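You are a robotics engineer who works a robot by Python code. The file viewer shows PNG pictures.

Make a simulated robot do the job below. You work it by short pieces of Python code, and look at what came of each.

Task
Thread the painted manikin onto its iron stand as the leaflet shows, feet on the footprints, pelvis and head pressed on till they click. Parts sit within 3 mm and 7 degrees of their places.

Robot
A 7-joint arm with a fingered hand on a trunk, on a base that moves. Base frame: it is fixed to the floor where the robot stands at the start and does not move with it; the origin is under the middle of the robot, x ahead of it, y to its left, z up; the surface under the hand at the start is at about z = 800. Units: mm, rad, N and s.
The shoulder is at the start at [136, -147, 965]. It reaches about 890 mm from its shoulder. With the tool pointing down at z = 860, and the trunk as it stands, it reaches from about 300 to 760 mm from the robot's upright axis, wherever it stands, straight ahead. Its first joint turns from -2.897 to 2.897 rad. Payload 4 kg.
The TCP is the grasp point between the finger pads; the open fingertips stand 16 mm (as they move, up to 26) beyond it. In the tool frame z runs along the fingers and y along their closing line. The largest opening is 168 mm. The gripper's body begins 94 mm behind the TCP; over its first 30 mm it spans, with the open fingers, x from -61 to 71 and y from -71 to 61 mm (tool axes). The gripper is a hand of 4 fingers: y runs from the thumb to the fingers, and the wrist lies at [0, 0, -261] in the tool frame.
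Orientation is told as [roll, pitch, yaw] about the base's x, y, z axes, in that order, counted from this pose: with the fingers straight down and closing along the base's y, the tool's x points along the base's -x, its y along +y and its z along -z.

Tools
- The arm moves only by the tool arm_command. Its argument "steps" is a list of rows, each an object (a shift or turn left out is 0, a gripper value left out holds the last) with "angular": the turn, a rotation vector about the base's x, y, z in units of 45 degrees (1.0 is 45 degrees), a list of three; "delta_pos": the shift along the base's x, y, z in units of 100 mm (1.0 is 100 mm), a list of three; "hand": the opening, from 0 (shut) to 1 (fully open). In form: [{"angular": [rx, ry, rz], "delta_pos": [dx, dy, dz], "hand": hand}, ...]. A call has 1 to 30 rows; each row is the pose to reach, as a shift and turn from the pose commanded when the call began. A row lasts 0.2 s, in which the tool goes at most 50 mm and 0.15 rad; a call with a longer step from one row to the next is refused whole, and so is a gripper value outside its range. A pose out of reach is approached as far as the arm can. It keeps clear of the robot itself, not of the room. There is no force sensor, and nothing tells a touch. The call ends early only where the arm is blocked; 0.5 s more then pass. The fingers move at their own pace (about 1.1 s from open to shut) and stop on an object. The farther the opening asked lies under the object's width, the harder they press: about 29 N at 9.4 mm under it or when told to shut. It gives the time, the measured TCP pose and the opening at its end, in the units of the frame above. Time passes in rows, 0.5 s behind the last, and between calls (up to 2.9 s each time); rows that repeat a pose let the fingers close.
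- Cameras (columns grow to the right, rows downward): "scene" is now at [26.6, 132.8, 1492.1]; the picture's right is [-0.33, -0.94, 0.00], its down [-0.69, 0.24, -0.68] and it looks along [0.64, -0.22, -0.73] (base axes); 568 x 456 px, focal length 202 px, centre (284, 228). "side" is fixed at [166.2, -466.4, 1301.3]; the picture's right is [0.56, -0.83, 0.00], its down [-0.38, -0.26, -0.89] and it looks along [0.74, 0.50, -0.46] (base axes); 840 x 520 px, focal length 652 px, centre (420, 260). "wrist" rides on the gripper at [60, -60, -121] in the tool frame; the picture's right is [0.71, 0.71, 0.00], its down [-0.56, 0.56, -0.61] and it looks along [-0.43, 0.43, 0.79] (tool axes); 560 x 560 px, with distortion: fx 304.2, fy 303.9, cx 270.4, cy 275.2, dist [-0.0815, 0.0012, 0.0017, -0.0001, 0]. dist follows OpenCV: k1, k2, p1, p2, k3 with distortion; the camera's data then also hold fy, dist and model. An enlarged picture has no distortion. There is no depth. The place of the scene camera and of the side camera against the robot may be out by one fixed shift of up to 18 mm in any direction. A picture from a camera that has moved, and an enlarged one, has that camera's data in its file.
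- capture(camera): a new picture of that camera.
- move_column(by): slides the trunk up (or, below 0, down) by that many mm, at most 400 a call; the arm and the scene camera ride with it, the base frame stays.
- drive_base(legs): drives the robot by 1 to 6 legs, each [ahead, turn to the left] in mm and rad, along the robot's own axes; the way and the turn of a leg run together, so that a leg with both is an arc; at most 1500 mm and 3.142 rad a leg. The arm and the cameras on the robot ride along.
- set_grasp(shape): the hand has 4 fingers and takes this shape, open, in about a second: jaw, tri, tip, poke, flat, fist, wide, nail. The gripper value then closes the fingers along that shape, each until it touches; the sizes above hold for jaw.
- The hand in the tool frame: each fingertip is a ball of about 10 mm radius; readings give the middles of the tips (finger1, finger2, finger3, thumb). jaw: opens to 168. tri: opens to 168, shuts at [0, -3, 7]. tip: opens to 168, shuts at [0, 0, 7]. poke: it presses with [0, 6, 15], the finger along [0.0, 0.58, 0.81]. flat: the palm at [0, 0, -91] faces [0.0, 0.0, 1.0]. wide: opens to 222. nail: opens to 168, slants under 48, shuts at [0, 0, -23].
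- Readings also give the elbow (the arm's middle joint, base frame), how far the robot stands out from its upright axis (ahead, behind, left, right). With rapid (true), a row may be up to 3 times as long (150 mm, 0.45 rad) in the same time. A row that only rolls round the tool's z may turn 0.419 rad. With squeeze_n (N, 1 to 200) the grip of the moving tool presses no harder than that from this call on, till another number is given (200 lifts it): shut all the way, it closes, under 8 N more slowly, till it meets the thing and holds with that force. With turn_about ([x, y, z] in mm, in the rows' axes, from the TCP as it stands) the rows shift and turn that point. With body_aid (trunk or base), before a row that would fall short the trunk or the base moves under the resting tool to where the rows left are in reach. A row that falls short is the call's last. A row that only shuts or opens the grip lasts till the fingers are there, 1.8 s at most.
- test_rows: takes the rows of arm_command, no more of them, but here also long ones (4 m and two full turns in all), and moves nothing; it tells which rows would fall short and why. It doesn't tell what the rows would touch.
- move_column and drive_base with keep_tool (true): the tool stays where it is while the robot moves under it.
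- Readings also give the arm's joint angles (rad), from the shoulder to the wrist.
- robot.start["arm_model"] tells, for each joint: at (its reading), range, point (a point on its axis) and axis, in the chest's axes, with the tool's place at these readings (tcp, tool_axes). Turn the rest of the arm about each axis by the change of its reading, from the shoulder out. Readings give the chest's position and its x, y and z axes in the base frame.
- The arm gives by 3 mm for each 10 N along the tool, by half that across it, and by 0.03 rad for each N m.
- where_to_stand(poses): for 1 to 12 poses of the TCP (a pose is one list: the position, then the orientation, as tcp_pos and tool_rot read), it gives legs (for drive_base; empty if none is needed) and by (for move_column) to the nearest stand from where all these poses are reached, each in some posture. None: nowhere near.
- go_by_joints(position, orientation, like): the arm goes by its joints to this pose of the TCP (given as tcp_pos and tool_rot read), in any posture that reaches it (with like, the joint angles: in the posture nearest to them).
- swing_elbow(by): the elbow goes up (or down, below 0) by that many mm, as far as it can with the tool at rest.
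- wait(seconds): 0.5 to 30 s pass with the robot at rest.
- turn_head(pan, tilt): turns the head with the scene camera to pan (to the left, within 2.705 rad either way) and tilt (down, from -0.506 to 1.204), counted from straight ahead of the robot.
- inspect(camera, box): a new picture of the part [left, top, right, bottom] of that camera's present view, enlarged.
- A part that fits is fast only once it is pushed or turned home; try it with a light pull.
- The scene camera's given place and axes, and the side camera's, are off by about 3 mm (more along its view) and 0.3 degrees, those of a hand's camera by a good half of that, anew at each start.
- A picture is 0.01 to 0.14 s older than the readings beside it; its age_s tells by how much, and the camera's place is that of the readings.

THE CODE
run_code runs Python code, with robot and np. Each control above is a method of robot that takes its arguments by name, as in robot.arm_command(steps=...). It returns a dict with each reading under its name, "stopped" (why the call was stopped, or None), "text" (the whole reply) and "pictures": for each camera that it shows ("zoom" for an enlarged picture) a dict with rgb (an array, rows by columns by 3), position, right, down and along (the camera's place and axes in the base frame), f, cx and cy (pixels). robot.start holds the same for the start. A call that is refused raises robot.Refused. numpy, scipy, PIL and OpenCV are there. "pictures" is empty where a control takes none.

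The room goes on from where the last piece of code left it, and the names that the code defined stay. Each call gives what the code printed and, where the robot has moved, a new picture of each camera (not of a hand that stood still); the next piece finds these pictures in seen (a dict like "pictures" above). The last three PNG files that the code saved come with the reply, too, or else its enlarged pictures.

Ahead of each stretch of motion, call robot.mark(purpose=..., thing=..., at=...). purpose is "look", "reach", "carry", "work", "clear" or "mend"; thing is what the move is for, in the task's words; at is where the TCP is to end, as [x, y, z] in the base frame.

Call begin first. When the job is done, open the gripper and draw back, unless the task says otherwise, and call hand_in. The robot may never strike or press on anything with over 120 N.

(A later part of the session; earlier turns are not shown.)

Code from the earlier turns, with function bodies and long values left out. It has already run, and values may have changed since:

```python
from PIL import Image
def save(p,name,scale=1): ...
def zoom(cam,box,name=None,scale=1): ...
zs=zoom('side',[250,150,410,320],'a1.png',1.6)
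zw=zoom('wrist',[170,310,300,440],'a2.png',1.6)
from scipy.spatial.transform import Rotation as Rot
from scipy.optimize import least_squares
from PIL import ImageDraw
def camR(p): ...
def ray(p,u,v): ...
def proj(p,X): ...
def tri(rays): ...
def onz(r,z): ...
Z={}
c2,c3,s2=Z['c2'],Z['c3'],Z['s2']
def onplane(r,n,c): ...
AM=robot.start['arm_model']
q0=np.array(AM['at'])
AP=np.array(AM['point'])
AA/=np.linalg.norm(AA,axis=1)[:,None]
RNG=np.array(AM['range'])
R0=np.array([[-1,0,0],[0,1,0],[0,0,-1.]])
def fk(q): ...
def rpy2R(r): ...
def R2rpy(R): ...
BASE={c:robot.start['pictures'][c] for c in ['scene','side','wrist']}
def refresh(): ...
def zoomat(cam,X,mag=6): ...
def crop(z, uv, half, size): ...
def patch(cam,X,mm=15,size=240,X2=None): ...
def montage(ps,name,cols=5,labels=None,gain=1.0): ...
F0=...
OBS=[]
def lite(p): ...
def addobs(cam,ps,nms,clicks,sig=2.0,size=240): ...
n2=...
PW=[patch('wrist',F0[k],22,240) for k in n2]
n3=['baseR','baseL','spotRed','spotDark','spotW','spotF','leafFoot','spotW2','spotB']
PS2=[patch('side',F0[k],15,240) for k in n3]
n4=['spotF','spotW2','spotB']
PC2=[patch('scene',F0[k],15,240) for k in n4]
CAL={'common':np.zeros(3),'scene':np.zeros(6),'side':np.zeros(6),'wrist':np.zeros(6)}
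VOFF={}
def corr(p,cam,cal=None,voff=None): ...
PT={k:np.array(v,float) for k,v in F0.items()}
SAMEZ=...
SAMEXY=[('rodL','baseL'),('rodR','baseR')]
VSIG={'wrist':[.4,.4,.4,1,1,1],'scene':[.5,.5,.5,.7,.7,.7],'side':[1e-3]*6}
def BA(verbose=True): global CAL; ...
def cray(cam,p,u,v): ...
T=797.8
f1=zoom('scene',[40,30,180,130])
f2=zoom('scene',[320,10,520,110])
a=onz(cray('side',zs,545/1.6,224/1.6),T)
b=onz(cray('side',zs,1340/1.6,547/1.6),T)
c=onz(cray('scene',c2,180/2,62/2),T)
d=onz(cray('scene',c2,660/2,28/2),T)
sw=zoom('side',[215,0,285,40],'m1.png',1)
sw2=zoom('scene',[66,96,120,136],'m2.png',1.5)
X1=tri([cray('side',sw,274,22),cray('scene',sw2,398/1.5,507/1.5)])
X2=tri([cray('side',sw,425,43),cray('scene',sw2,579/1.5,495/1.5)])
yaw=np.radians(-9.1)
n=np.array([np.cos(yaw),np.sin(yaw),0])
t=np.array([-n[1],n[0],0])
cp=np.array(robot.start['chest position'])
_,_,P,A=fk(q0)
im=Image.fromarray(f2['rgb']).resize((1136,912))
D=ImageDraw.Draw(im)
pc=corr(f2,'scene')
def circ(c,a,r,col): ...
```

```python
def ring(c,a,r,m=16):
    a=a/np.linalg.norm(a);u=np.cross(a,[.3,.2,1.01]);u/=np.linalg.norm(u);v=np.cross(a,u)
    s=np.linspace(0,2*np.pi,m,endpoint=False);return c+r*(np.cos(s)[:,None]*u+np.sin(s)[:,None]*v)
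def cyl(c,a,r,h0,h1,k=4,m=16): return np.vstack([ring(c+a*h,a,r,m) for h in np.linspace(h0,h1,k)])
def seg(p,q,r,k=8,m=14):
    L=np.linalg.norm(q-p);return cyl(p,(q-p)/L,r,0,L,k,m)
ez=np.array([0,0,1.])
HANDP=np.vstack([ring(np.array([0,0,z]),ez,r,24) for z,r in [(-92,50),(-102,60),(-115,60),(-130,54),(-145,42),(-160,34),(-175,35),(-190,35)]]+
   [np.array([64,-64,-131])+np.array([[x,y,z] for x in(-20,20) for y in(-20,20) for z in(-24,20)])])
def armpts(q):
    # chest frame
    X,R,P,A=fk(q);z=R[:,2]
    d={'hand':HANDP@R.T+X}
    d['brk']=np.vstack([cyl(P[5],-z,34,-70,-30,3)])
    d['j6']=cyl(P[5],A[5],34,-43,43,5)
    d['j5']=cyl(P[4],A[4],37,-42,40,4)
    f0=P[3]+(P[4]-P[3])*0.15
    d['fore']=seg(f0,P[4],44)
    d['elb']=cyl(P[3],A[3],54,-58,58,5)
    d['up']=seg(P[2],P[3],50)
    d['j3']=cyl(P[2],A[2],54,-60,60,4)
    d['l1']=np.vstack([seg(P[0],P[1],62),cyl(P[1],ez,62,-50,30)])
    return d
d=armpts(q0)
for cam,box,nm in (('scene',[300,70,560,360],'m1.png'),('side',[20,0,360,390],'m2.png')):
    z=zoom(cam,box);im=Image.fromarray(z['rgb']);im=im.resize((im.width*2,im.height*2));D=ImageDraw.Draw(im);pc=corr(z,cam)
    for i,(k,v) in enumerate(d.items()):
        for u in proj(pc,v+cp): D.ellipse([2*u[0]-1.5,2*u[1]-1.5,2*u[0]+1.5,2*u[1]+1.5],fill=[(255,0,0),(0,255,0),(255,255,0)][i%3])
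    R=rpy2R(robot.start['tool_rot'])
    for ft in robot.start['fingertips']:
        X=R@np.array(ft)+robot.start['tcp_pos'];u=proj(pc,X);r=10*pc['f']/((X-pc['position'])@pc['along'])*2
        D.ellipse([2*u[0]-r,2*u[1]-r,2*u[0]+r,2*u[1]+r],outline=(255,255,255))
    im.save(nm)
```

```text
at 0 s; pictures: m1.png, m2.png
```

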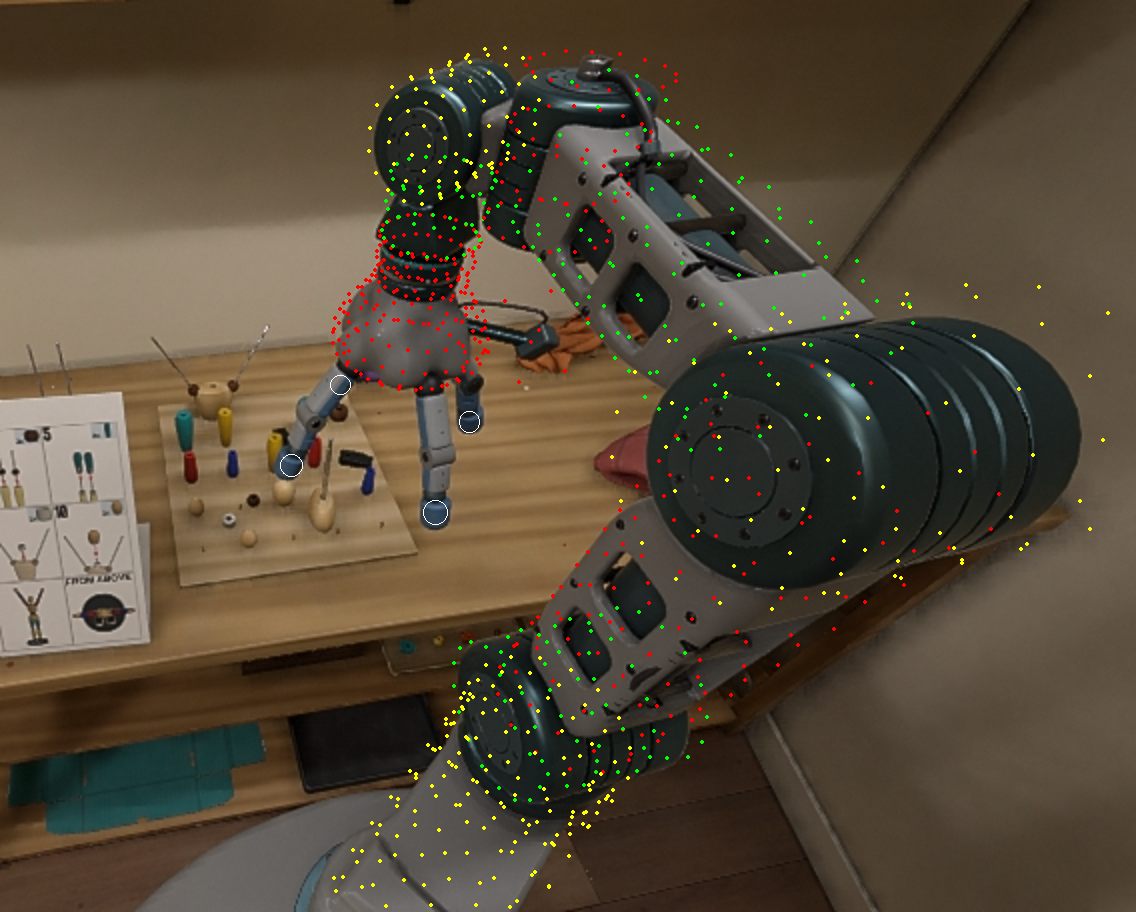

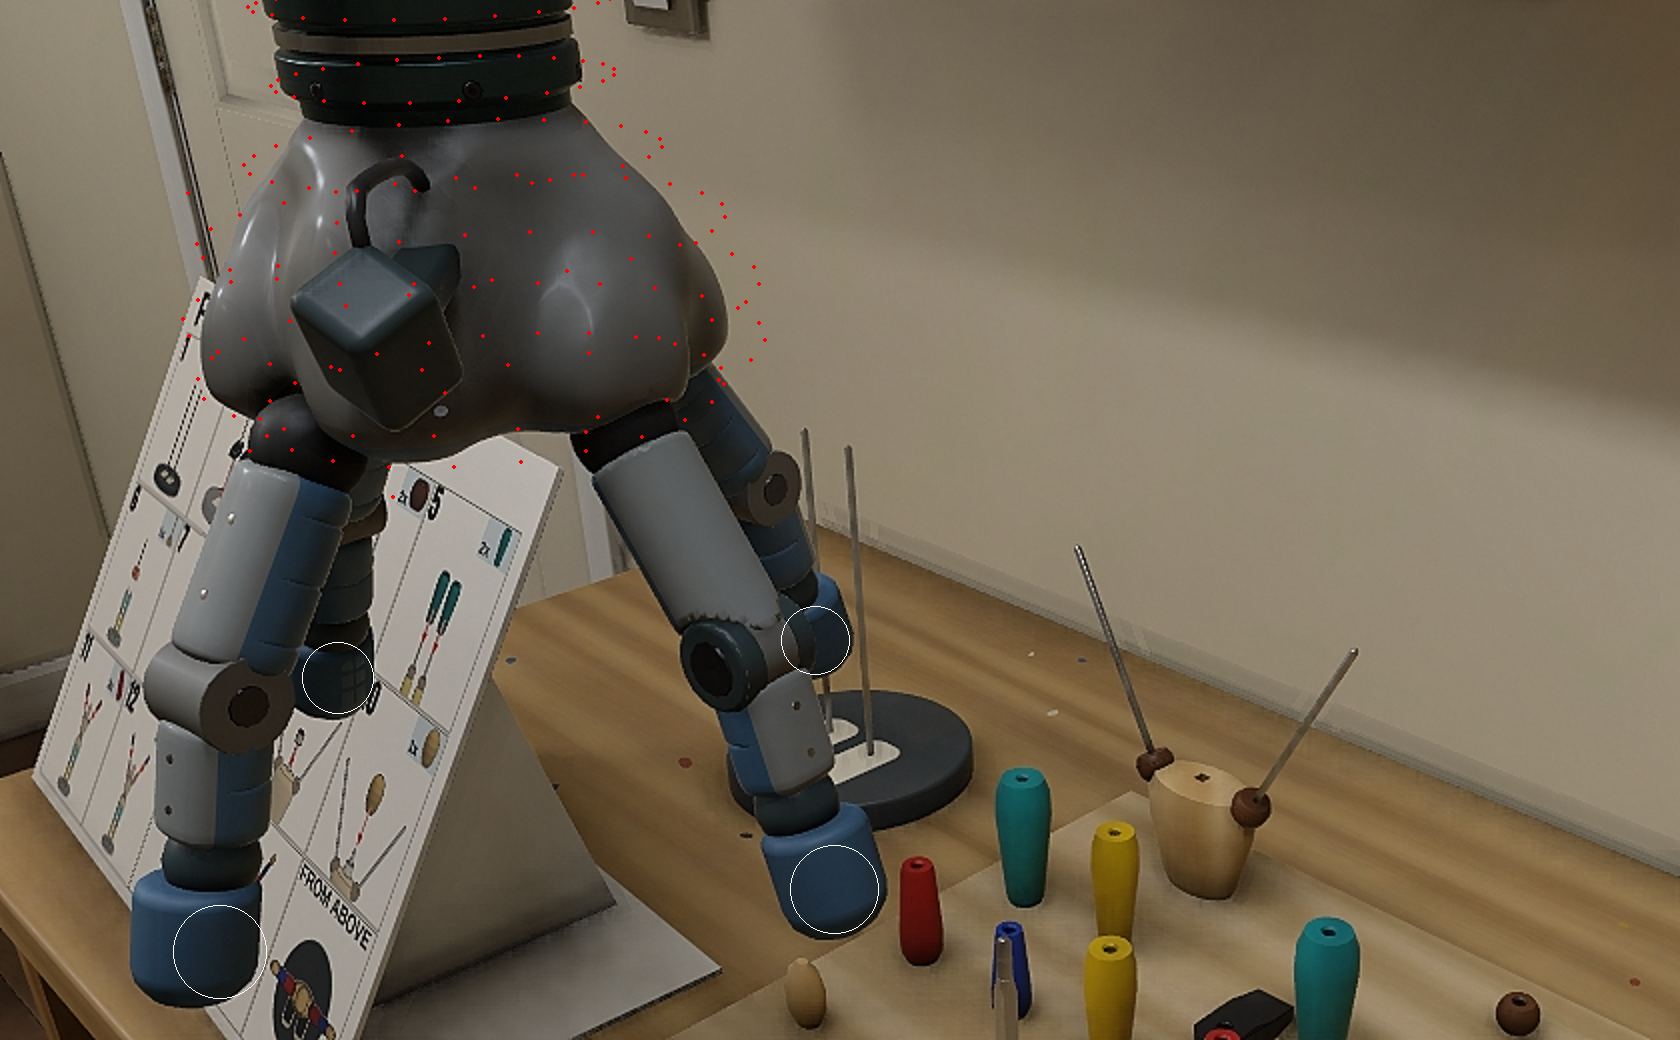

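```python
YW=np.radians(-9.1);N=np.array([np.cos(YW),np.sin(YW),0]);TT=np.array([-N[1],N[0],0])
def W(n,t,z): return N*n+TT*t+ez*z
def NT(X): X=np.array(X,float);return np.array([X@N,X@TT,X[...,2]]).T
def Rz(a): return Rot.from_rotvec([0,0,a]).as_matrix()
def RV(v): return Rot.from_rotvec(v).as_matrix()
def rod(a,th):
    K=np.array([[0,-a[2],a[1]],[a[2],0,-a[0]],[-a[1],a[0],0]]);return np.eye(3)+np.sin(th)*K+(1-np.cos(th))*K@K
TA=np.array(AM['tool_axes']).T;TC=np.array(AM['tcp'])
def fk(q):
    R=np.eye(3);t=np.zeros(3);P=[];A=[]
    for i in range(7):
        p=R@AP[i]+t;a=R@AA[i];P.append(p);A.append(a)
        Ri=rod(a,q[i]-q0[i]);R=Ri@R;t=Ri@(t-p)+p
    return R@TC+t,R@TA,np.array(P),np.array(A)
def logR(R):
    v=np.array([R[2,1]-R[1,2],R[0,2]-R[2,0],R[1,0]-R[0,1]])/2;s=np.linalg.norm(v);c=(np.trace(R)-1)/2
    if s<1e-9: return v if c>0 else Rot.from_matrix(R).as_rotvec()
    return v/s*np.arctan2(s,c)
def ik(X,R,B,q,fix1=False,it=60,free7=False):
    # B=(x,y,heading,chestz)
    Rb=Rz(B[2]);Xc=Rb.T@(X-np.array([B[0],B[1],B[3]]));Rc=Rb.T@R;q=q.copy()
    lo,hi=RNG[:,0]+0.03,RNG[:,1]-0.03
    if free7: lo=lo.copy();hi=hi.copy();lo[6]=-9;hi[6]=9
    for _ in range(it):
        x,r,P,A=fk(q);e=np.r_[Xc-x,logR(Rc@r.T)*300]
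        if np.linalg.norm(e)<0.2: break
        J=np.vstack([np.cross(A,x-P).T,A.T*300])
        w=np.ones(7)
        if fix1:w[0]=0
        for _ in range(3):
            Jw=J*w;dq=w*(Jw.T@np.linalg.solve(Jw@Jw.T+np.eye(6)*100,e))
            bad=((q<=lo+1e-6)&(dq<0))|((q>=hi-1e-6)&(dq>0))
            if not bad.any():break
            w[bad]=0
        m=np.abs(dq).max()
        if m>0.3:dq*=0.3/m
        q=np.clip(q+dq,lo,hi)
    return q,np.linalg.norm(e)
LB0=PT['leafBR'].copy();LT0=PT['leafTR'].copy();LU=np.array([np.sin(np.radians(13.3)),np.cos(np.radians(13.3)),0]);LV=(LT0-LB0);LH=np.linalg.norm(LV);LV/=LH;LN=np.cross(LU,LV)
SHN=748;SHZ=1358
def dist_env(Pw):
    c=NT(Pw)
    dn=SHN-c[:,0];dz=np.maximum(SHZ-c[:,2],c[:,2]-(SHZ+22))
    sh=np.where((dn<0)&(dz<0),np.maximum(dn,dz),np.hypot(np.maximum(dn,0),np.maximum(dz,0)))
    up=np.where(c[:,2]>SHZ+22,(SHN+8+(c[:,2]-SHZ-22)*0.45-c[:,0])*0.9,999)
    r=Pw-LB0;u=r@LU;v=r@LV;w=r@LN
    lf=np.sqrt(np.maximum(0,np.maximum(-u,u-425))**2+np.maximum(0,np.maximum(-v,v-LH))**2+np.maximum(0,np.abs(w)-3)**2)
    return min(sh.min(),up.min()),lf.min()
def clear(q,B,detail=False):
    d=armpts(q);Rb=Rz(B[2]);o=np.array([B[0],B[1],B[3]])
    r={k:dist_env(v@Rb.T+o) for k,v in d.items()}
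    ks=min(r,key=lambda k:r[k][0]);kl=min(r,key=lambda k:r[k][1])
    return (round(r[ks][0]),ks,round(r[kl][1]),kl)
def toolR(yaw,lean=0,side=0):
    # yaw: about vertical; lean: wrist toward robot (deg); side: wrist toward the left (deg)
    return RV(-N*np.radians(side))@RV(-TT*np.radians(lean))@Rz(np.radians(yaw))@R0
print(toolR(0,10,0)[:,2],toolR(0,0,30)[:,2])
for k in ['footR','yelA','yelB','kneeA','tealL','waist','chest','neck','redL','redR','blueL','blueR','spine','leafTR','leafBR','leafFoot']: print(k,NT(PT[k]))
qs=np.array([0.3,-0.3,0.8,0.9,0,1.5,0.])
def table(B,poses,q1s=(-0.6,-0.3,0,0.3,0.6,0.9)):
    for k,(X,R) in poses.items():
        out=[]
        for q1 in q1s:
            q=qs.copy();q[0]=q1;q[1]=-q1
            q,e=ik(X,R,B,q,fix1=True,free7=True)
            out.append('%16s'%('x%d'%e if e>1 else '%d%s/%d%s'%clear(q,B)))
        print('%8s'%k,*out)
def poseset(sn,lean):
    yw=-54
    return {'kneeB':(W(800,-150,818),toolR(yw,lean)),'chestP':(W(799,47,860),toolR(yw,lean)),'handL':(W(600,90,825),toolR(yw,lean)),'neck':(W(566,61,818),toolR(yw,lean)),'blueR':(W(592,-145,835),toolR(yw,lean)),
     'foot':(W(sn,315,925),toolR(yw,lean)),'thigh':(W(sn,315,1065),toolR(yw,lean)),'neckT':(W(sn,296,1150),toolR(yw,lean)),'chestT':(W(sn,296,1195),toolR(yw,lean)),
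     'armL':(W(sn,296+92+18,1230),toolR(yw,lean,30)),'armR':(W(sn,296-92-18,1230),toolR(yw,lean,-30))}
for bt in (100,250):
    b=W(115,bt,0);print('base t',bt);table((b[0],b[1],YW,1106),poseset(714,7))
```

```text
[ 0.17 -0.03 -0.98] [-0.08 -0.49 -0.87]
footR [ 658.85 -135.53  820.17]
yelA [728.5   39.9  871.46]
yelB [660.33 -21.45 871.47]
kneeA [598.45  20.84 819.74]
tealL [728.8  101.8  875.57]
waist [ 761.98 -150.69  823.81]
chest [799.45  47.44 867.55]
neck [566.43  61.09 819.81]
redL [660.81 101.98 857.71]
redR [659.8  -83.57 857.73]
blueL [660.63  40.18 851.42]
blueR [ 591.83 -145.05  851.42]
spine [558.71 -67.97 951.25]
leafTR [ 551.44  173.73 1062.55]
leafBR [402.07 183.98 803.01]
leafFoot [594.05 171.29 799.89]
base t 100
   kneeB              x20       199j5/92l1     174elb/102l1     169elb/136l1    178fore/179l1      191j5/216l1
  chestP      149j5/109l1     139fore/92l1    134fore/102l1    136fore/136l1    144j5/172fore    155j5/163fore
   handL       237j5/33j6     231fore/34j6               x3     230fore/43j6       237j5/43j6       243j5/41j6
    neck      249elb/62j6               x9              x25              x23               x2       265j5/61j6
   blueR      251j5/109l1      237elb/92l1     231elb/102l1     236elb/136l1      239j5/179l1      244j5/216l1
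    foot     129j5/13hand     125j5/13hand     125j5/13hand     128j5/13hand     136j5/13hand     145j6/13hand
   thigh     32j6/100hand        30j6/92l1     28j6/100hand     28j6/100hand              x14              x28
   neckT               x6               x8              x16       18j6/136l1               x7              x47
  chestT     17hand/109l1      17hand/92l1     17hand/102l1     17hand/136l1              x38              x63
    armL             x153             x165             x180             x152             x179             x234
    armR              x92              x78              x64              x52              x48              x54
base t 250
   kneeB             x105              x65              x34               x9     220j5/102elb               x9
  chestP      177j5/44elb       155j5/97l1       146j5/87l1       143j5/91l1      146j5/109l1     155j5/126elb
   handL      240elb/38j6      226elb/37j6      223elb/35j6      229elb/33j6       237j5/34j6       243j5/38j6
    neck      255elb/60j6      241elb/60j6      234elb/59j6      237elb/61j6      251elb/64j6       265j5/68j6
   blueR               x1       263j5/97l1      245elb/87l1      241elb/91l1      248j5/109l1      250j5/146l1
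    foot     133j5/13hand     131j5/13hand     127j5/13hand     126j5/13hand     129j5/13hand     135j5/13hand
   thigh     38j6/100hand        39j6/97l1        35j6/87l1        32j6/91l1     31j6/100hand     32j6/100hand
   neckT      26brk/118l1       26brk/97l1       26brk/87l1               x1              x12       21j6/146l1
  chestT     17hand/118l1      17hand/97l1      17hand/87l1      17hand/91l1     17hand/109l1               x6
    armL             x108             x119             x133             x148             x165             x221
    armR             x136             x121             x106              x93              x82              x78
at 0 s; pictures: none, as the robot has not moved
```

```python
def wts(ps):
    r=robot.where_to_stand(poses=[[float(v) for v in list(X)+list(R2rpy(R))] for X,R in ps])
    if r['legs'] is None: return None
    x,y,h=robot_xyh
    for a,tn in r['legs']:
        if abs(tn)<1e-6: x+=a*np.cos(h);y+=a*np.sin(h)
        else: x+=a/tn*(np.sin(h+tn)-np.sin(h));y+=-a/tn*(np.cos(h+tn)-np.cos(h));h+=tn
    return r['legs'],r['by'],NT([x,y,0])[:2],round(np.degrees(h),1)
robot_xyh=robot.start['robot x, y, heading']
for sn,lean in ((760,20),(714,7),(714,15)):
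    ps=poseset(sn,lean);print(sn,lean)
    for k in ['kneeB','chestP','thigh','chestT','armL','armR']: print(k,wts([ps[k]]))
```

```text
760 20
kneeB ([[75.0, 0.0]], 0.0, array([77.63, 10.43]), np.float64(-0.1))
chestP ([[0.0, 0.785], [106.1, 0.0], [0.0, -0.785]], 0.0, array([65.89, 84.5 ]), np.float64(-0.1))
thigh ([[0.0, 1.107], [335.4, 0.0], [0.0, -1.107]], 0.0, array([104.59, 318.47]), np.float64(-0.1))
chestT None
armL ([[0.0, 0.942], [1020.1, 0.0], [0.0, -1.204]], 0.0, array([466.43, 907.69]), np.float64(-15.1))
armR None
714 7
kneeB ([[0.0, -0.785], [106.1, 0.0], [0.0, 0.785]], 0.0, array([ 89.47, -63.62]), np.float64(-0.1))
chestP ([[0.0, 0.785], [106.1, 0.0], [0.0, -0.524]], 0.0, array([65.89, 84.5 ]), np.float64(14.9))
thigh ([[0.0, 1.107], [335.4, 0.0], [0.0, -1.107]], 0.0, array([104.59, 318.47]), np.float64(-0.1))
chestT None
armL ([[0.0, 0.942], [1020.1, 0.0], [0.0, -0.942]], 0.0, array([466.43, 907.69]), np.float64(-0.1))
armR None
714 15
kneeB ([[0.0, -0.785], [106.1, 0.0], [0.0, 0.785]], 0.0, array([ 89.47, -63.62]), np.float64(-0.1))
chestP ([[0.0, 0.785], [106.1, 0.0], [0.0, -0.524]], 0.0, array([65.89, 84.5 ]), np.float64(14.9))
thigh ([[0.0, 1.107], [335.4, 0.0], [0.0, -1.107]], 0.0, array([104.59, 318.47]), np.float64(-0.1))
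chestT None
armL ([[0.0, 0.942], [1020.1, 0.0], [0.0, -1.204]], 0.0, array([466.43, 907.69]), np.float64(-15.1))
armR None
at 0 s; pictures: scene, wrist, side
```

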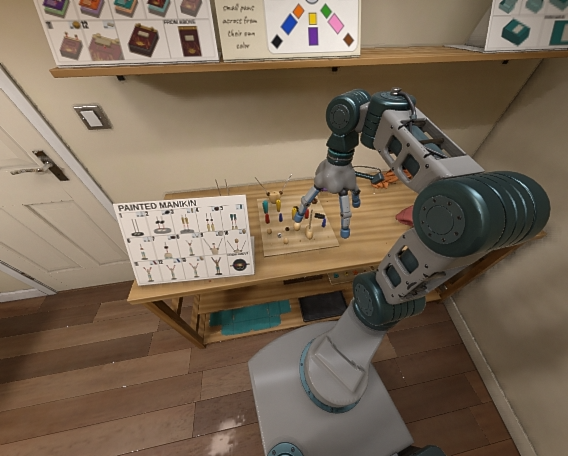

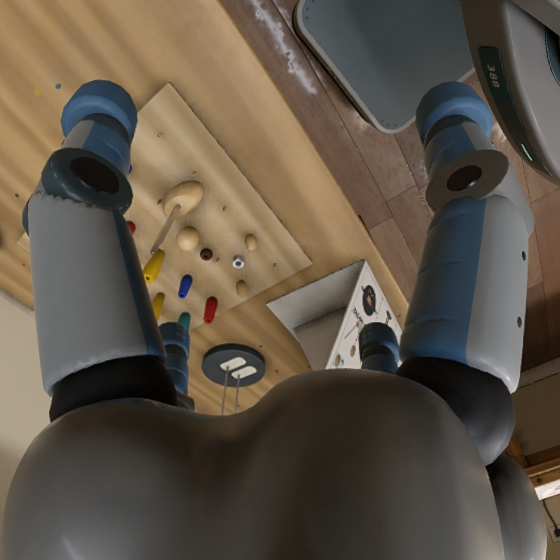

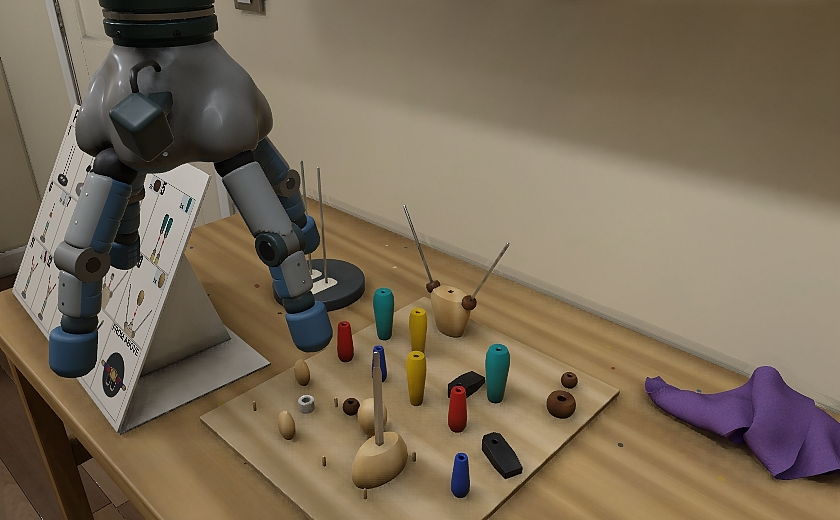

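```python
wb=zoom('wrist',[280,0,560,240],'m1.png',2)
cb=zoom('scene',[170,270,400,400],'m2.png',2)
```

```text
at 0 s; pictures: m1.png, m2.png
```

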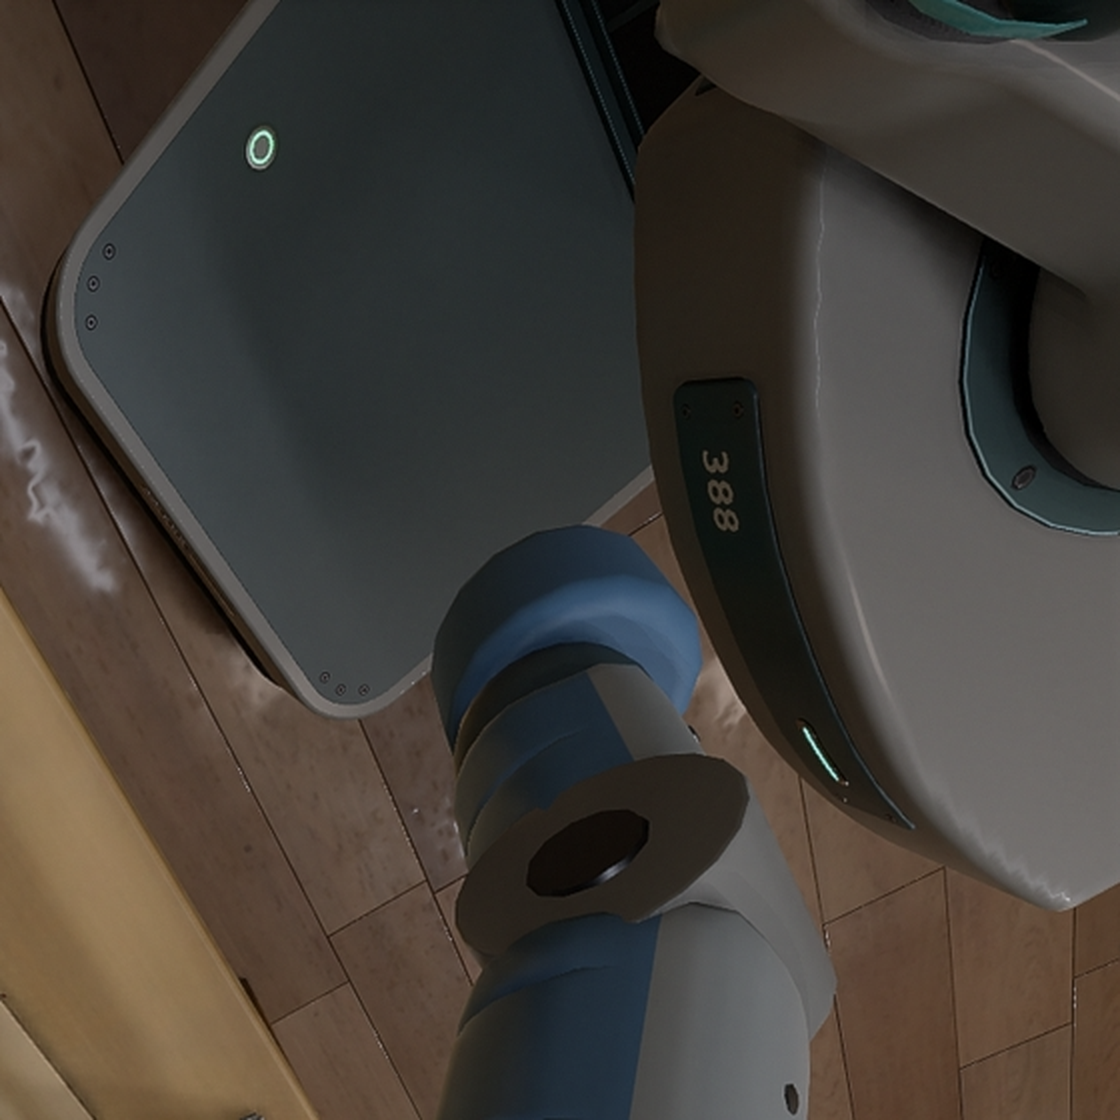

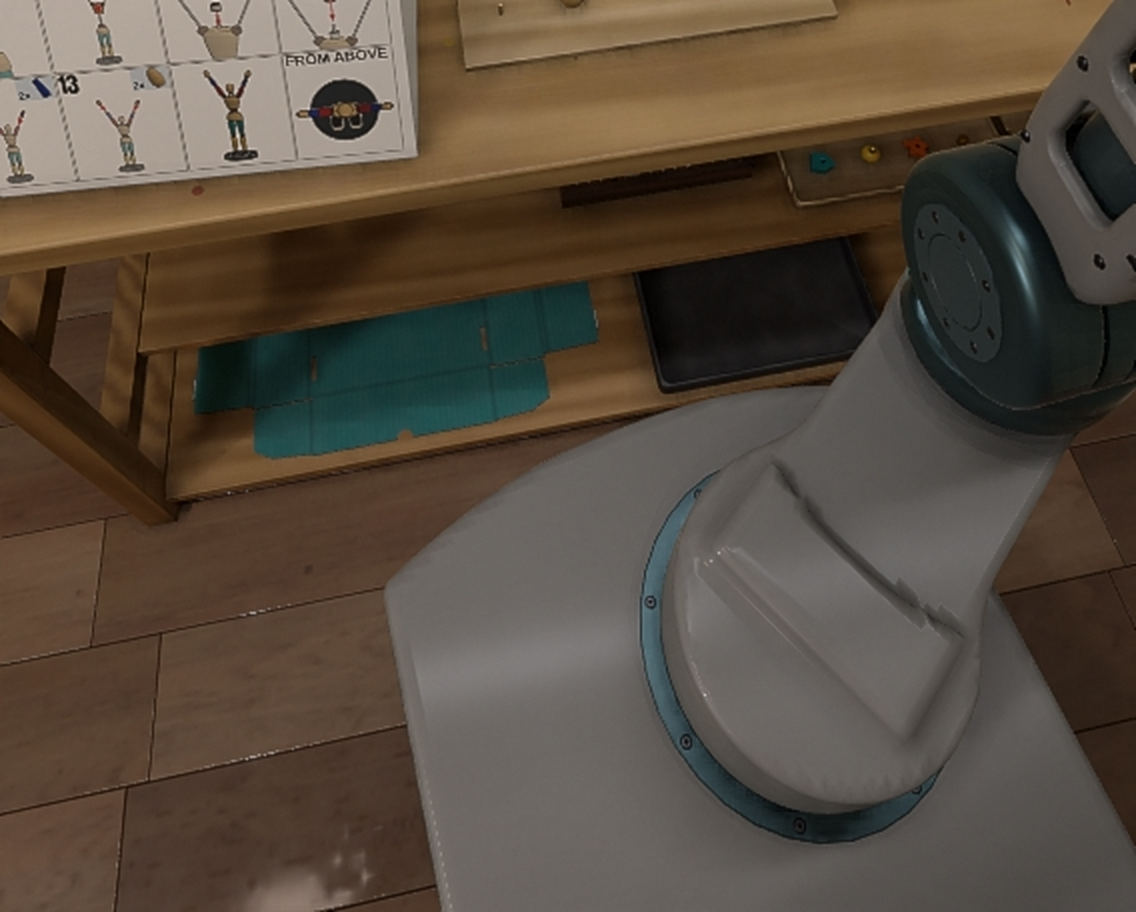

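```python
for zz in (200,250,300,350):
    print(zz,[onz(cray('wrist',wb,u/2,v/2),zz)[:2] for u,v in [(265,0),(80,230),(50,320),(80,390),(300,700),(340,718),(400,695),(650,485)]])
print('chest corner',tri([cray('wrist',wb,1060/2,910/2),cray('scene',cb,386/2,590/2)]))
for zz in (700,750,800): print(zz,onz(cray('wrist',wb,665/2,550/2),zz),onz(cray('wrist',wb,735/2,710/2),zz))
print('table edge',NT(onz(cray('wrist',wb,0,600/2),798)),NT(onz(cray('wrist',wb,320/2,1115/2),798)))
print('leg foot',NT(onz(cray('scene',cb,150/2,525/2),0)),NT(onz(cray('scene',cb,176/2,520/2),0)))
for tt in (560,580,600):
    print(tt,'low shelf corner',NT(onplane(cray('scene',cb,168/2,499/2),TT,tt)),'mid shelf',NT(onplane(cray('scene',cb,139/2,352/2),TT,tt)))
```

```text
200 [array([  19.31, -219.02]), array([ 184.92, -223.83]), array([ 235.77, -201.83]), array([ 246.99, -151.81]), array([246.85, 182.11]), array([227.47, 224.73]), array([174.22, 248.18]), array([-65.66, 250.61])]
250 [array([  35.04, -217.64]), array([ 192.42, -222.21]), array([ 240.74, -201.31]), array([ 251.4 , -153.78]), array([251.26, 163.54]), array([232.85, 204.04]), array([182.25, 226.32]), array([-45.7 , 228.63])]
300 [array([  50.77, -216.26]), array([ 199.91, -220.6 ]), array([ 245.7 , -200.79]), array([ 255.81, -155.74]), array([255.68, 144.96]), array([238.23, 183.35]), array([190.27, 204.46]), array([-25.74, 206.65])]
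350 [array([  66.51, -214.89]), array([ 207.41, -218.98]), array([ 250.67, -200.27]), array([ 260.22, -157.71]), array([260.09, 126.39]), array([243.61, 162.65]), array([198.3, 182.6]), array([ -5.78, 184.67])]
chest corner (array([144.6 , 193.83, 875.13]), [0.05914688179461919, 0.059146881794721086])
700 [138.3   60.31 700.  ] [138.79 154.68 700.  ]
750 [157.82  35.41 750.  ] [158.26 120.44 750.  ]
800 [177.35  10.51 800.  ] [177.74  86.2  800.  ]
table edge [380.46 -91.32 798.  ] [376.46 205.71 798.  ]
leg foot [401.03 619.23   0.  ] [400.98 586.36   0.  ]
560 low shelf corner [391.68 560.   125.46] mid shelf [512.49 560.   278.72]
580 low shelf corner [410.39 580.    60.84] mid shelf [536.96 580.   221.41]
600 low shelf corner [429.1  600.    -3.77] mid shelf [561.43 600.   164.11]
at 0 s; pictures: none, as the robot has not moved
```

```python
from scipy.optimize import minimize
import time
BOUT=np.vstack([np.array([sx*182,sy*155])+72*np.c_[np.cos(a),np.sin(a)] for sx in(1,-1) for sy in(1,-1) for a in [np.linspace(0,2*np.pi,24,endpoint=False)]]+[np.array([[90,267],[-90,267],[90,-267],[-90,-267]])])
def base_front(bn,h): return bn+(BOUT[:,0]*np.cos(h)-BOUT[:,1]*np.sin(h)).max()
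HP0=HANDP[:-8]
def shelfclear(q,B):
    X,R,P,A=fk(q);z=R[:,2]
    pts=np.vstack([HP0@R.T+X,cyl(P[5],-z,34,-70,-30,2),cyl(P[5],A[5],34,-43,43,2),cyl(P[4],A[4],37,-42,40,2)])
    return dist_env(pts@Rz(B[2]).T+np.array([B[0],B[1],B[3]]))[0]
def minlean(G,ax,bt=None,bh=None,marg=10,tries=6,bnmax=400,seed=0):
    rng=np.random.default_rng(seed);best=None
    def un(x):
        b=W(x[7]*100,x[8]*100,0);return np.r_[x[:6],0],(b[0],b[1],YW+x[6],1104)
    def st(x):
        q,B=un(x);X,R,P,A=fk(q);Rb=Rz(B[2]);z=Rb@R[:,2];return Rb@X+np.array([B[0],B[1],B[3]])+7*z,z
    f=lambda x:1+st(x)[1]@ax
    cons=[dict(type='eq',fun=lambda x:(st(x)[0]-G)/100),dict(type='ineq',fun=lambda x:np.array([(shelfclear(*un(x))-marg)/100,(bnmax-base_front(x[7]*100,x[6]))/100]))]
    bounds=[(a+.05,b-.05) for a,b in RNG[:6]]+[(-1.6,1.6) if bh is None else (bh,bh),(-1,2),(-3,9) if bt is None else (bt/100,bt/100)]
    for i in range(tries):
        x0=np.r_[rng.uniform(-.8,.8),rng.uniform(-.8,.8),.7,.6,rng.uniform(-1,1),1.7,0,1.3,(NT(G)[1]+rng.uniform(-250,250))/100]
        try: s=minimize(f,x0,method='SLSQP',constraints=cons,bounds=bounds,options=dict(maxiter=80,ftol=1e-6))
        except Exception as e: continue
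        if np.abs(cons[0]['fun'](s.x)).max()<.01 and cons[1]['fun'](s.x).min()>-.01 and (best is None or s.fun<best.fun): best=s
    if best is None: return None
    x=best.x;z=st(x)[1]
    return 'lean %.1f base n %.0f t %.0f h %.0f'%(np.degrees(np.arccos(1-best.fun)),x[7]*100,x[8]*100,np.degrees(x[6])),NT(z),x[:6]
def armG(sn,st_,syaw,sgn,h=16):
    u=Rz(np.radians(syaw))@TT*sgn;ax=u*.5+ez*.866
    return W(sn,st_,1196)+u*86+ax*h,ax
t0=time.time()
for sn in (760,714):
    print(sn,'chest',minlean(W(sn,296,1160),ez,tries=3))
    print(sn,'neck',minlean(W(sn,296,1146),ez,tries=3))
    for sgn in (1,-1): print(sn,sgn,minlean(*armG(sn,296,-1.4,sgn),tries=4))
print(time.time()-t0)
```

```text
760 chest ('lean 16.3 base n 113 t 476 h 11', array([ 0.28,  0.  , -0.96]), array([0.06, 0.52, 0.6 , 0.64, 1.  , 1.7 ]))
760 neck ('lean 13.0 base n 83 t 220 h 31', array([ 0.22,  0.01, -0.97]), array([-0.08,  0.64,  0.57,  0.75,  0.56,  1.59]))
760 1 ('lean 20.3 base n 140 t 708 h -1', array([ 0.32, -0.57, -0.76]), array([-0.5 ,  0.93,  0.72,  0.4 ,  1.17,  1.16]))
760 -1 ('lean 17.6 base n 110 t -61 h 0', array([ 0.29,  0.57, -0.77]), array([ 0.33, -0.58,  0.56,  0.69, -1.24,  1.04]))
714 chest ('lean 3.1 base n 115 t 465 h 8', array([ 0.05, -0.  , -1.  ]), array([0.09, 0.5 , 0.39, 0.97, 0.14, 1.73]))
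714 neck ('lean 1.9 base n 64 t 448 h 3', array([ 0.03,  0.  , -1.  ]), array([0.17, 0.19, 0.56, 0.76, 0.05, 1.79]))
714 1 ('lean 5.3 base n 145 t 731 h -0', array([ 0.07, -0.53, -0.84]), array([-0.13,  0.89,  0.8 ,  0.13, -1.11,  1.96]))
714 -1 ('lean 2.3 base n 146 t -107 h -0', array([ 0.05,  0.51, -0.86]), array([ 0.16, -0.89,  0.69,  0.33,  1.22,  1.96]))
34.28271436691284
at 0 s; pictures: none, as the robot has not moved
```

```python
t0=time.time()
for sn in (760,714):
    for sgn,bts in ((1,(300,400,500)),(-1,(50,150,250))):
        for bt in bts:
            print(sn,sgn,minlean(*armG(sn,296,-1.4,sgn),bt=bt,tries=3))
print(time.time()-t0)
```

```text
760 1 ('lean 28.2 base n 146 t 300 h 0', array([ 0.46, -0.39, -0.8 ]), array([-0.89,  0.47,  0.32,  1.04,  1.42,  0.99]))
760 1 ('lean 22.9 base n 146 t 400 h 0', array([ 0.37, -0.5 , -0.78]), array([-0.82,  0.6 ,  0.35,  1.02,  1.42,  0.95]))
760 1 ('lean 20.3 base n 119 t 500 h 11', array([ 0.32, -0.57, -0.76]), array([-0.38,  0.53,  0.47,  0.85,  1.42,  0.94]))
760 -1 ('lean 18.6 base n 133 t 50 h -90', array([ 0.32,  0.54, -0.78]), array([-1.49, -0.49,  0.83,  0.1 ,  1.41,  1.96]))
760 -1 ('lean 19.4 base n 146 t 150 h -0', array([ 0.33,  0.54, -0.77]), array([ 0.69, -0.51,  0.31,  1.1 , -1.42,  0.92]))
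760 -1 ('lean 23.3 base n 118 t 250 h -69', array([ 0.41,  0.45, -0.8 ]), array([-0.46, -0.93,  0.83,  0.08,  1.3 ,  1.96]))
714 1 ('lean 14.8 base n 146 t 300 h 0', array([ 0.19, -0.34, -0.92]), array([-0.83,  0.86,  0.4 ,  0.79, -1.12,  1.96]))
714 1 ('lean 10.9 base n 146 t 400 h 0', array([ 0.15, -0.4 , -0.9 ]), array([-0.59,  0.79,  0.34,  0.89, -1.31,  1.96]))
714 1 ('lean 7.6 base n 146 t 500 h 0', array([ 0.11, -0.46, -0.88]), array([-0.58,  1.01,  0.46,  0.71, -1.37,  1.96]))
714 -1 ('lean 4.4 base n 146 t 50 h -0', array([ 0.08,  0.46, -0.88]), array([ 0.5 , -1.01,  0.48,  0.67,  1.34,  1.96]))
714 -1 ('lean 7.6 base n 146 t 150 h -0', array([ 0.11,  0.41, -0.9 ]), array([ 0.64, -0.96,  0.39,  0.8 ,  1.26,  1.96]))
714 -1 ('lean 11.5 base n 146 t 250 h -0', array([ 0.14,  0.36, -0.92]), array([ 0.72, -0.82,  0.35,  0.86,  1.13,  1.96]))
39.2536723613739
at 0 s; pictures: none, as the robot has not moved
```

```python
s1=Z['s1']
g={'kneeB':((1161,390),819.7),'tealR':((941,311),875.6),'footL':((823,418),820.2),'handL':((339,345),836),'handR':((291,502),836),'head':((556,465),846),'pelvis':((579,600),835)}
for k,(uv,z) in g.items():
    PT[k]=onz(cray('side',s1,uv[0]/1.6,uv[1]/1.6),z);print(k,PT[k],NT(PT[k]))
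# disc rim from the wrist picture
rim=[(445,268),(300,300),(236,378),(290,467),(450,519),(600,480),(657,400),(590,303)]
P2=np.array([onz(cray('wrist',zw,u/1.6,v/1.6),815)[:2] for u,v in rim])
s=least_squares(lambda x:np.linalg.norm(P2-x[:2],axis=1)-x[2],[790,150,65]);print('disc',s.x,NT([s.x[0],s.x[1],0]),s.fun)
fp=[(360,375),(392,405),(527,345),(490,317),(433,432),(465,461),(597,404),(560,377)]
print(NT([onz(cray('wrist',zw,u/1.6,v/1.6),815.7) for u,v in fp]))
def cpatch(cam,X,mm=15,size=240):
    p=BASE[cam];H,Wd=p['rgb'].shape[:2];u,v=proj(corr(p,cam),X)
    d=(np.array(X)-p['position'])@p['along'];need=2.3*mm*p['f']/d
    h=max(H/6,need);w=h*Wd/H
    l=np.clip(u-w/2,0,Wd-w);t=np.clip(v-h/2,0,H-h)
    z=zoom(cam,[round(l),round(t),round(l+w),round(t+h)]);pc=corr(z,cam)
    return crop(z,proj(pc,X),mm*z['f']/d,size)
ks=['footR','footL','pelvis','chest','head','handL','handR','kneeB']
off={'footR':[0,-10,-8],'footL':[8,0,-8],'pelvis':[0,0,-12],'chest':[0,0,-25],'head':[0,0,-20],'handL':[0,0,-15],'handR':[0,0,-15],'kneeB':[0,0,-8]}
montage([cpatch('side',PT[k]+off[k],{'pelvis':45,'chest':50}.get(k,32),400) for k in ks],'m1.png',4,ks,gain=1.5)
```

```text
kneeB [ 778.02 -259.03  819.7 ] [ 809.19 -132.72  819.7 ]
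tealR [ 704.46 -198.02  875.6 ] [726.92 -84.11 875.6 ]
footL [ 688.55 -159.29  820.2 ] [705.08 -48.39 820.2 ]
handL [604.14   9.73 836.  ] [595.   105.15 836.  ]
handR [527.07 -40.22 836.  ] [526.79  43.65 836.  ]
head [ 585.03 -112.04  846.  ] [595.39 -18.1  846.  ]
pelvis [ 545.75 -151.57  835.  ] [562.85 -63.35 835.  ]
disc [791.92 153.47  68.22] [757.68 276.78   0.  ] [-0.22 -1.13  0.45 -0.21  1.44 -1.78 -0.1   1.55]
[[771.25 249.03 815.7 ]
 [773.63 267.37 815.7 ]
 [717.79 268.11 815.7 ]
 [718.21 250.18 815.7 ]
 [772.55 286.72 815.7 ]
 [774.65 305.76 815.7 ]
 [718.96 306.07 815.7 ]
 [719.71 287.48 815.7 ]]
at 0 s; pictures: m1.png
```

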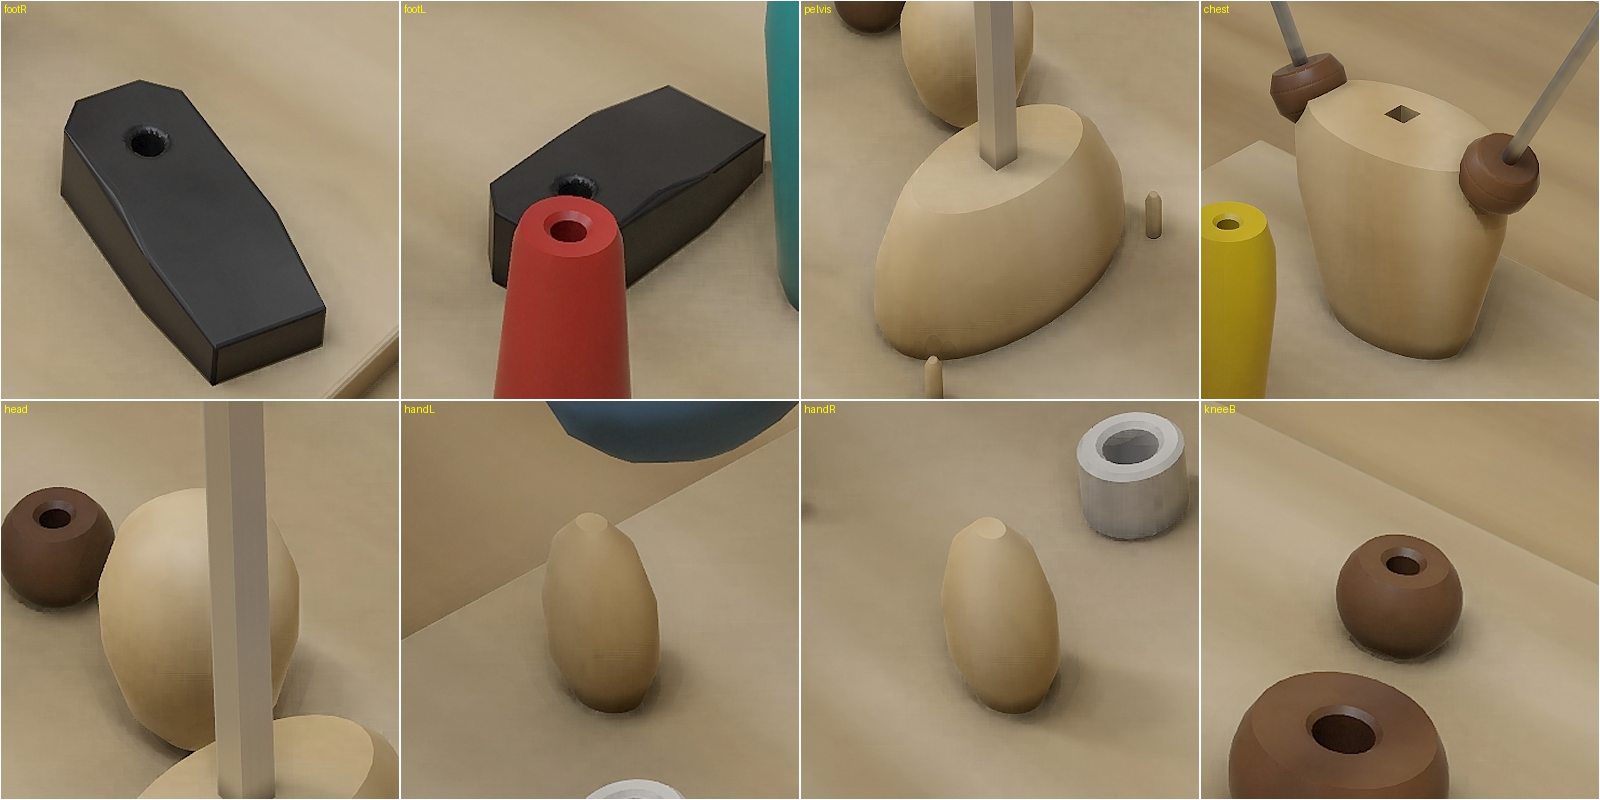

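```python
def minlean2(G,ax,bn,bt,bh=0,marg=10,tries=4,seed=0,lim=.06):
    rng=np.random.default_rng(seed);best=None;b=W(bn,bt,0);B=(b[0],b[1],YW+bh,1104);Rb=Rz(B[2]);o=np.array([B[0],B[1],B[3]])
    def st(x):
        X,R,P,A=fk(np.r_[x,0]);z=Rb@R[:,2];return Rb@X+o+7*z,z
    f=lambda x:1+st(x)[1]@ax
    cons=[dict(type='eq',fun=lambda x:(st(x)[0]-G)/100),dict(type='ineq',fun=lambda x:np.array([(shelfclear(np.r_[x,0],B)-marg)/100]))]
    bounds=[(a+lim,b-lim) for a,b in RNG[:6]];bounds[3]=(0.25,2.5)
    for i in range(tries):
        x0=np.r_[rng.uniform(-.8,.8),rng.uniform(-.8,.8),.7,.6,rng.uniform(-1.3,1.3),1.7]
        s=minimize(f,x0,method='SLSQP',constraints=cons,bounds=bounds,options=dict(maxiter=80,ftol=1e-6))
        if np.abs(cons[0]['fun'](s.x)).max()<.01 and cons[1]['fun'](s.x).min()>-.01 and (best is None or s.fun<best.fun): best=s
    if best is None: return None
    return round(np.degrees(np.arccos(1-max(0,best.fun))),1),NT(st(best.x)[1]),best.x
for bt in (150,210,270):
    print('bt',bt)
    for k,(G,ax) in {'kneeB':(W(809,-133,815),ez),'waist':(W(762,-151,816),ez),'chestT':(W(715,277,1160),ez),'armL':armG(715,277,-1.4,1),'armR':armG(715,277,-1.4,-1)}.items():
        print(k,minlean2(G,ax,140,bt))
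```

```text
bt 150
kneeB (np.float64(0.0), array([ 0.,  0., -1.]), array([ 0.5 , -0.08,  1.04,  1.09, -0.  ,  1.01]))
waist (np.float64(0.0), array([-0., -0., -1.]), array([ 1.31, -1.05,  1.23,  0.72, -0.  ,  1.19]))
chestT (np.float64(3.4), array([ 0.06, -0.  , -1.  ]), array([-0.2 , -0.03,  0.13,  1.32, -0.23,  1.63]))
armL (np.float64(22.0), array([ 0.22, -0.21, -0.95]), array([-0.75,  0.45,  0.44,  0.71, -0.82,  1.95]))
armR (np.float64(9.1), array([ 0.12,  0.4 , -0.91]), array([ 0.64, -0.92,  0.39,  0.8 ,  1.23,  1.95]))
bt 210
kneeB (np.float64(0.0), array([ 0., -0., -1.]), array([ 0.39,  0.16,  1.2 ,  0.78, -0.  ,  1.16]))
waist (np.float64(0.0), array([ 0.,  0., -1.]), array([ 0.64, -0.09,  1.02,  1.12, -0.  ,  0.99]))
chestT (np.float64(3.4), array([ 0.06,  0.  , -1.  ]), array([-0.44,  0.44,  0.12,  1.33,  0.07,  1.62]))
armL (np.float64(18.7), array([ 0.21, -0.27, -0.94]), array([-0.75,  0.57,  0.39,  0.79, -0.97,  1.95]))
armR (np.float64(11.4), array([ 0.15,  0.36, -0.92]), array([ 0.7 , -0.84,  0.37,  0.84,  1.16,  1.95]))
bt 270
kneeB (np.float64(2.4), array([ 0.04, -0.02, -1.  ]), array([ 0.58, -0.  ,  1.47,  0.26,  0.  ,  1.36]))
waist (np.float64(0.0), array([-0.,  0., -1.]), array([ 1.02, -0.49,  1.39,  0.42, -0.  ,  1.33]))
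chestT (np.float64(3.4), array([ 0.06,  0.  , -1.  ]), array([-0.1 ,  0.12,  0.06,  1.41,  0.05,  1.61]))
armL (np.float64(16.0), array([ 0.19, -0.32, -0.93]), array([-0.83,  0.83,  0.41,  0.76, -1.07,  1.95]))
armR (np.float64(14.0), array([ 0.16,  0.32, -0.93]), array([ 0.73, -0.74,  0.36,  0.84,  1.06,  1.95]))
at 0 s; pictures: none, as the robot has not moved
```

```python
def simlegs(n,t,h,legs):
    mx=-1
    for a,tn in legs:
        for i in range(20):
            h+=tn/40;n+=a/20*np.cos(h);t+=a/20*np.sin(h);h+=tn/40;mx=max(mx,base_front(n,h))
    return n,t,h,mx
p0=NT([3.3,-1.9,0]);h0=-0.001-YW
def mk(x): return [[40,x[0]],[x[1],0],[45,-(x[0]+h0)]]
s=least_squares(lambda x:np.array(simlegs(p0[0],p0[1],h0,mk(x))[:2])-[92,250],[1.2,190])
legs=[[round(a,1),round(b,4)] for a,b in mk(s.x)];print(legs,simlegs(p0[0],p0[1],h0,legs))
def show(r):
    global LAST
    LAST=r
    print('t',r['time_s'],'stop',r['stopped'],'tcp',r['tcp_pos'],'nt',NT(r['tcp_pos']),'rot',r['tool_rot'],'w',r['width'])
    print(' q',r['joint angles'],'base',r['robot x, y, heading'],'chest',r['chest position'],'trunk',r['trunk travel left (down, up)'])
    print(' tips',r['fingertips'])
robot.mark(purpose='reach',thing='iron stand',at=[546,34,1145])
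r=robot.move_column(by=61);show(r)
r=robot.drive_base(legs=[[float(a),float(b)] for a,b in legs]);show(r);print(r['text'])
```

```text
[[40, np.float64(1.2593)], [np.float64(200.3), 0], [45, np.float64(-1.4172)]] (np.float64(92.00726999863689), np.float64(249.99482968878553), np.float64(-7.503806851572037e-05), np.float64(383.6494177837734))
t 1.4 stop None tcp [396.1, -129.8, 1144.4] nt [ 411.64  -65.52 1144.4 ] rot [0.0, -0.001, 0.0] w 167.9
 q [1.091, -0.993, -0.204, 1.777, -0.586, 1.569, -1.084] base [3.3, -1.9, -0.001] chest [0.6, 0.1, 1105.9] trunk [-590.0, 0.0]
 tips [[92.7, -0.5, 7.2], [0.2, 93.7, 6.7], [-93.8, 0.6, 7.2], [0.7, -92.9, 7.5]]
t 12.0 stop stopped in leg 3: the robot was blocked (the scanner: something stands in the base's way); the commanded pose is now the measured one tcp [496.2, 368.1, 1144.0] nt [ 431.74  441.95 1144.  ] rot [0.002, 0.0, 0.651] w 167.9
 q [1.091, -0.995, -0.206, 1.777, -0.586, 1.571, -1.082] base [104.1, 233.4, 0.648] chest [103.6, 233.2, 1106.3] trunk [-590.0, 0.0]
 tips [[92.7, -0.5, 7.2], [0.2, 93.7, 6.7], [-93.8, 0.6, 7.2], [0.7, -92.9, 7.5]]
time_s: 12.0
tcp_pos: [496.2, 368.1, 1144.0]
tool_rot: [0.002, 0.0, 0.651]
width: 167.9
shape: jaw
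fingertips: [[92.7, -0.5, 7.2], [0.2, 93.7, 6.7], [-93.8, 0.6, 7.2], [0.7, -92.9, 7.5]]
joint angles: [1.091, -0.995, -0.206, 1.777, -0.586, 1.571, -1.082]
elbow: [285.8, 189.7, 1368.4]
trunk travel left (down, up): [-590.0, 0.0]
robot x, y, heading: [104.1, 233.4, 0.648]
stands out: [500.0, 258.0, 267.0, 267.0]
chest position: [103.6, 233.2, 1106.3]
chest axes: [[0.7952, 0.6063, 0.0], [-0.6063, 0.7952, 0.0], [0.0, 0.0, 1.0]]
head pan, tilt: [-0.335, 0.822]
stopped in leg 3: the robot was blocked (the scanner: something stands in the base's way); the commanded pose is now the measured one
at 12 s; pictures: scene, wrist, side
```

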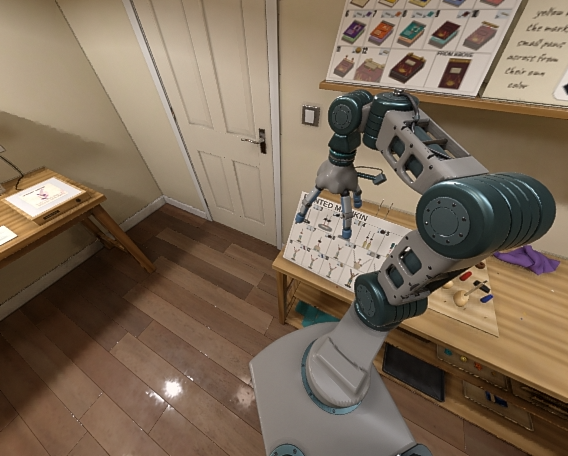

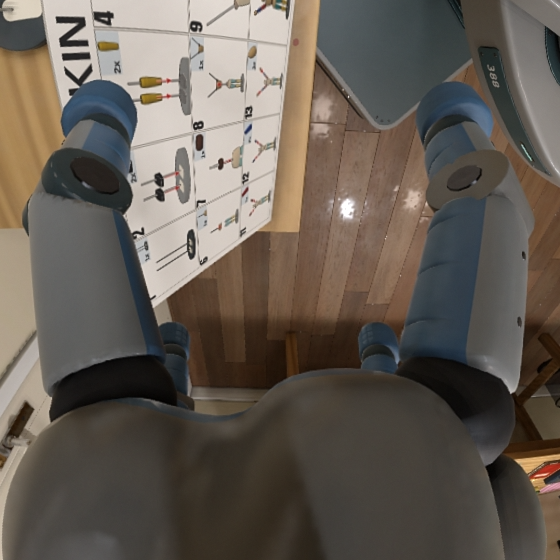

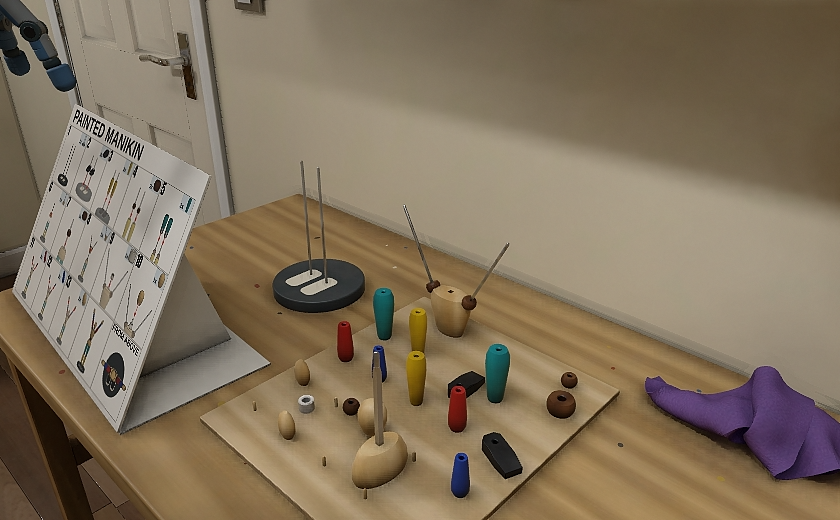

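```python
for c in BASE: BASE[c]=seen[c] if c in seen else BASE[c]
f3=zoom('scene',[300,55,395,131],'m1.png',2)
f4=zoom('scene',[260,230,520,456],'m2.png',2)
f5=zoom('wrist',[250,0,490,240],'m3.png',2)
print(lite(BASE['scene']))
```

```text
{'position': array([  44.5,  354.9, 1553.2]), 'right': array([ 0.31, -0.95,  0.  ]), 'down': array([-0.7 , -0.23, -0.68]), 'along': array([ 0.65,  0.21, -0.73]), 'f': 202.3, 'cx': 284.0, 'cy': 228.0, 'age_s': 0.041}
at 12 s; pictures: m1.png, m2.png, m3.png
```

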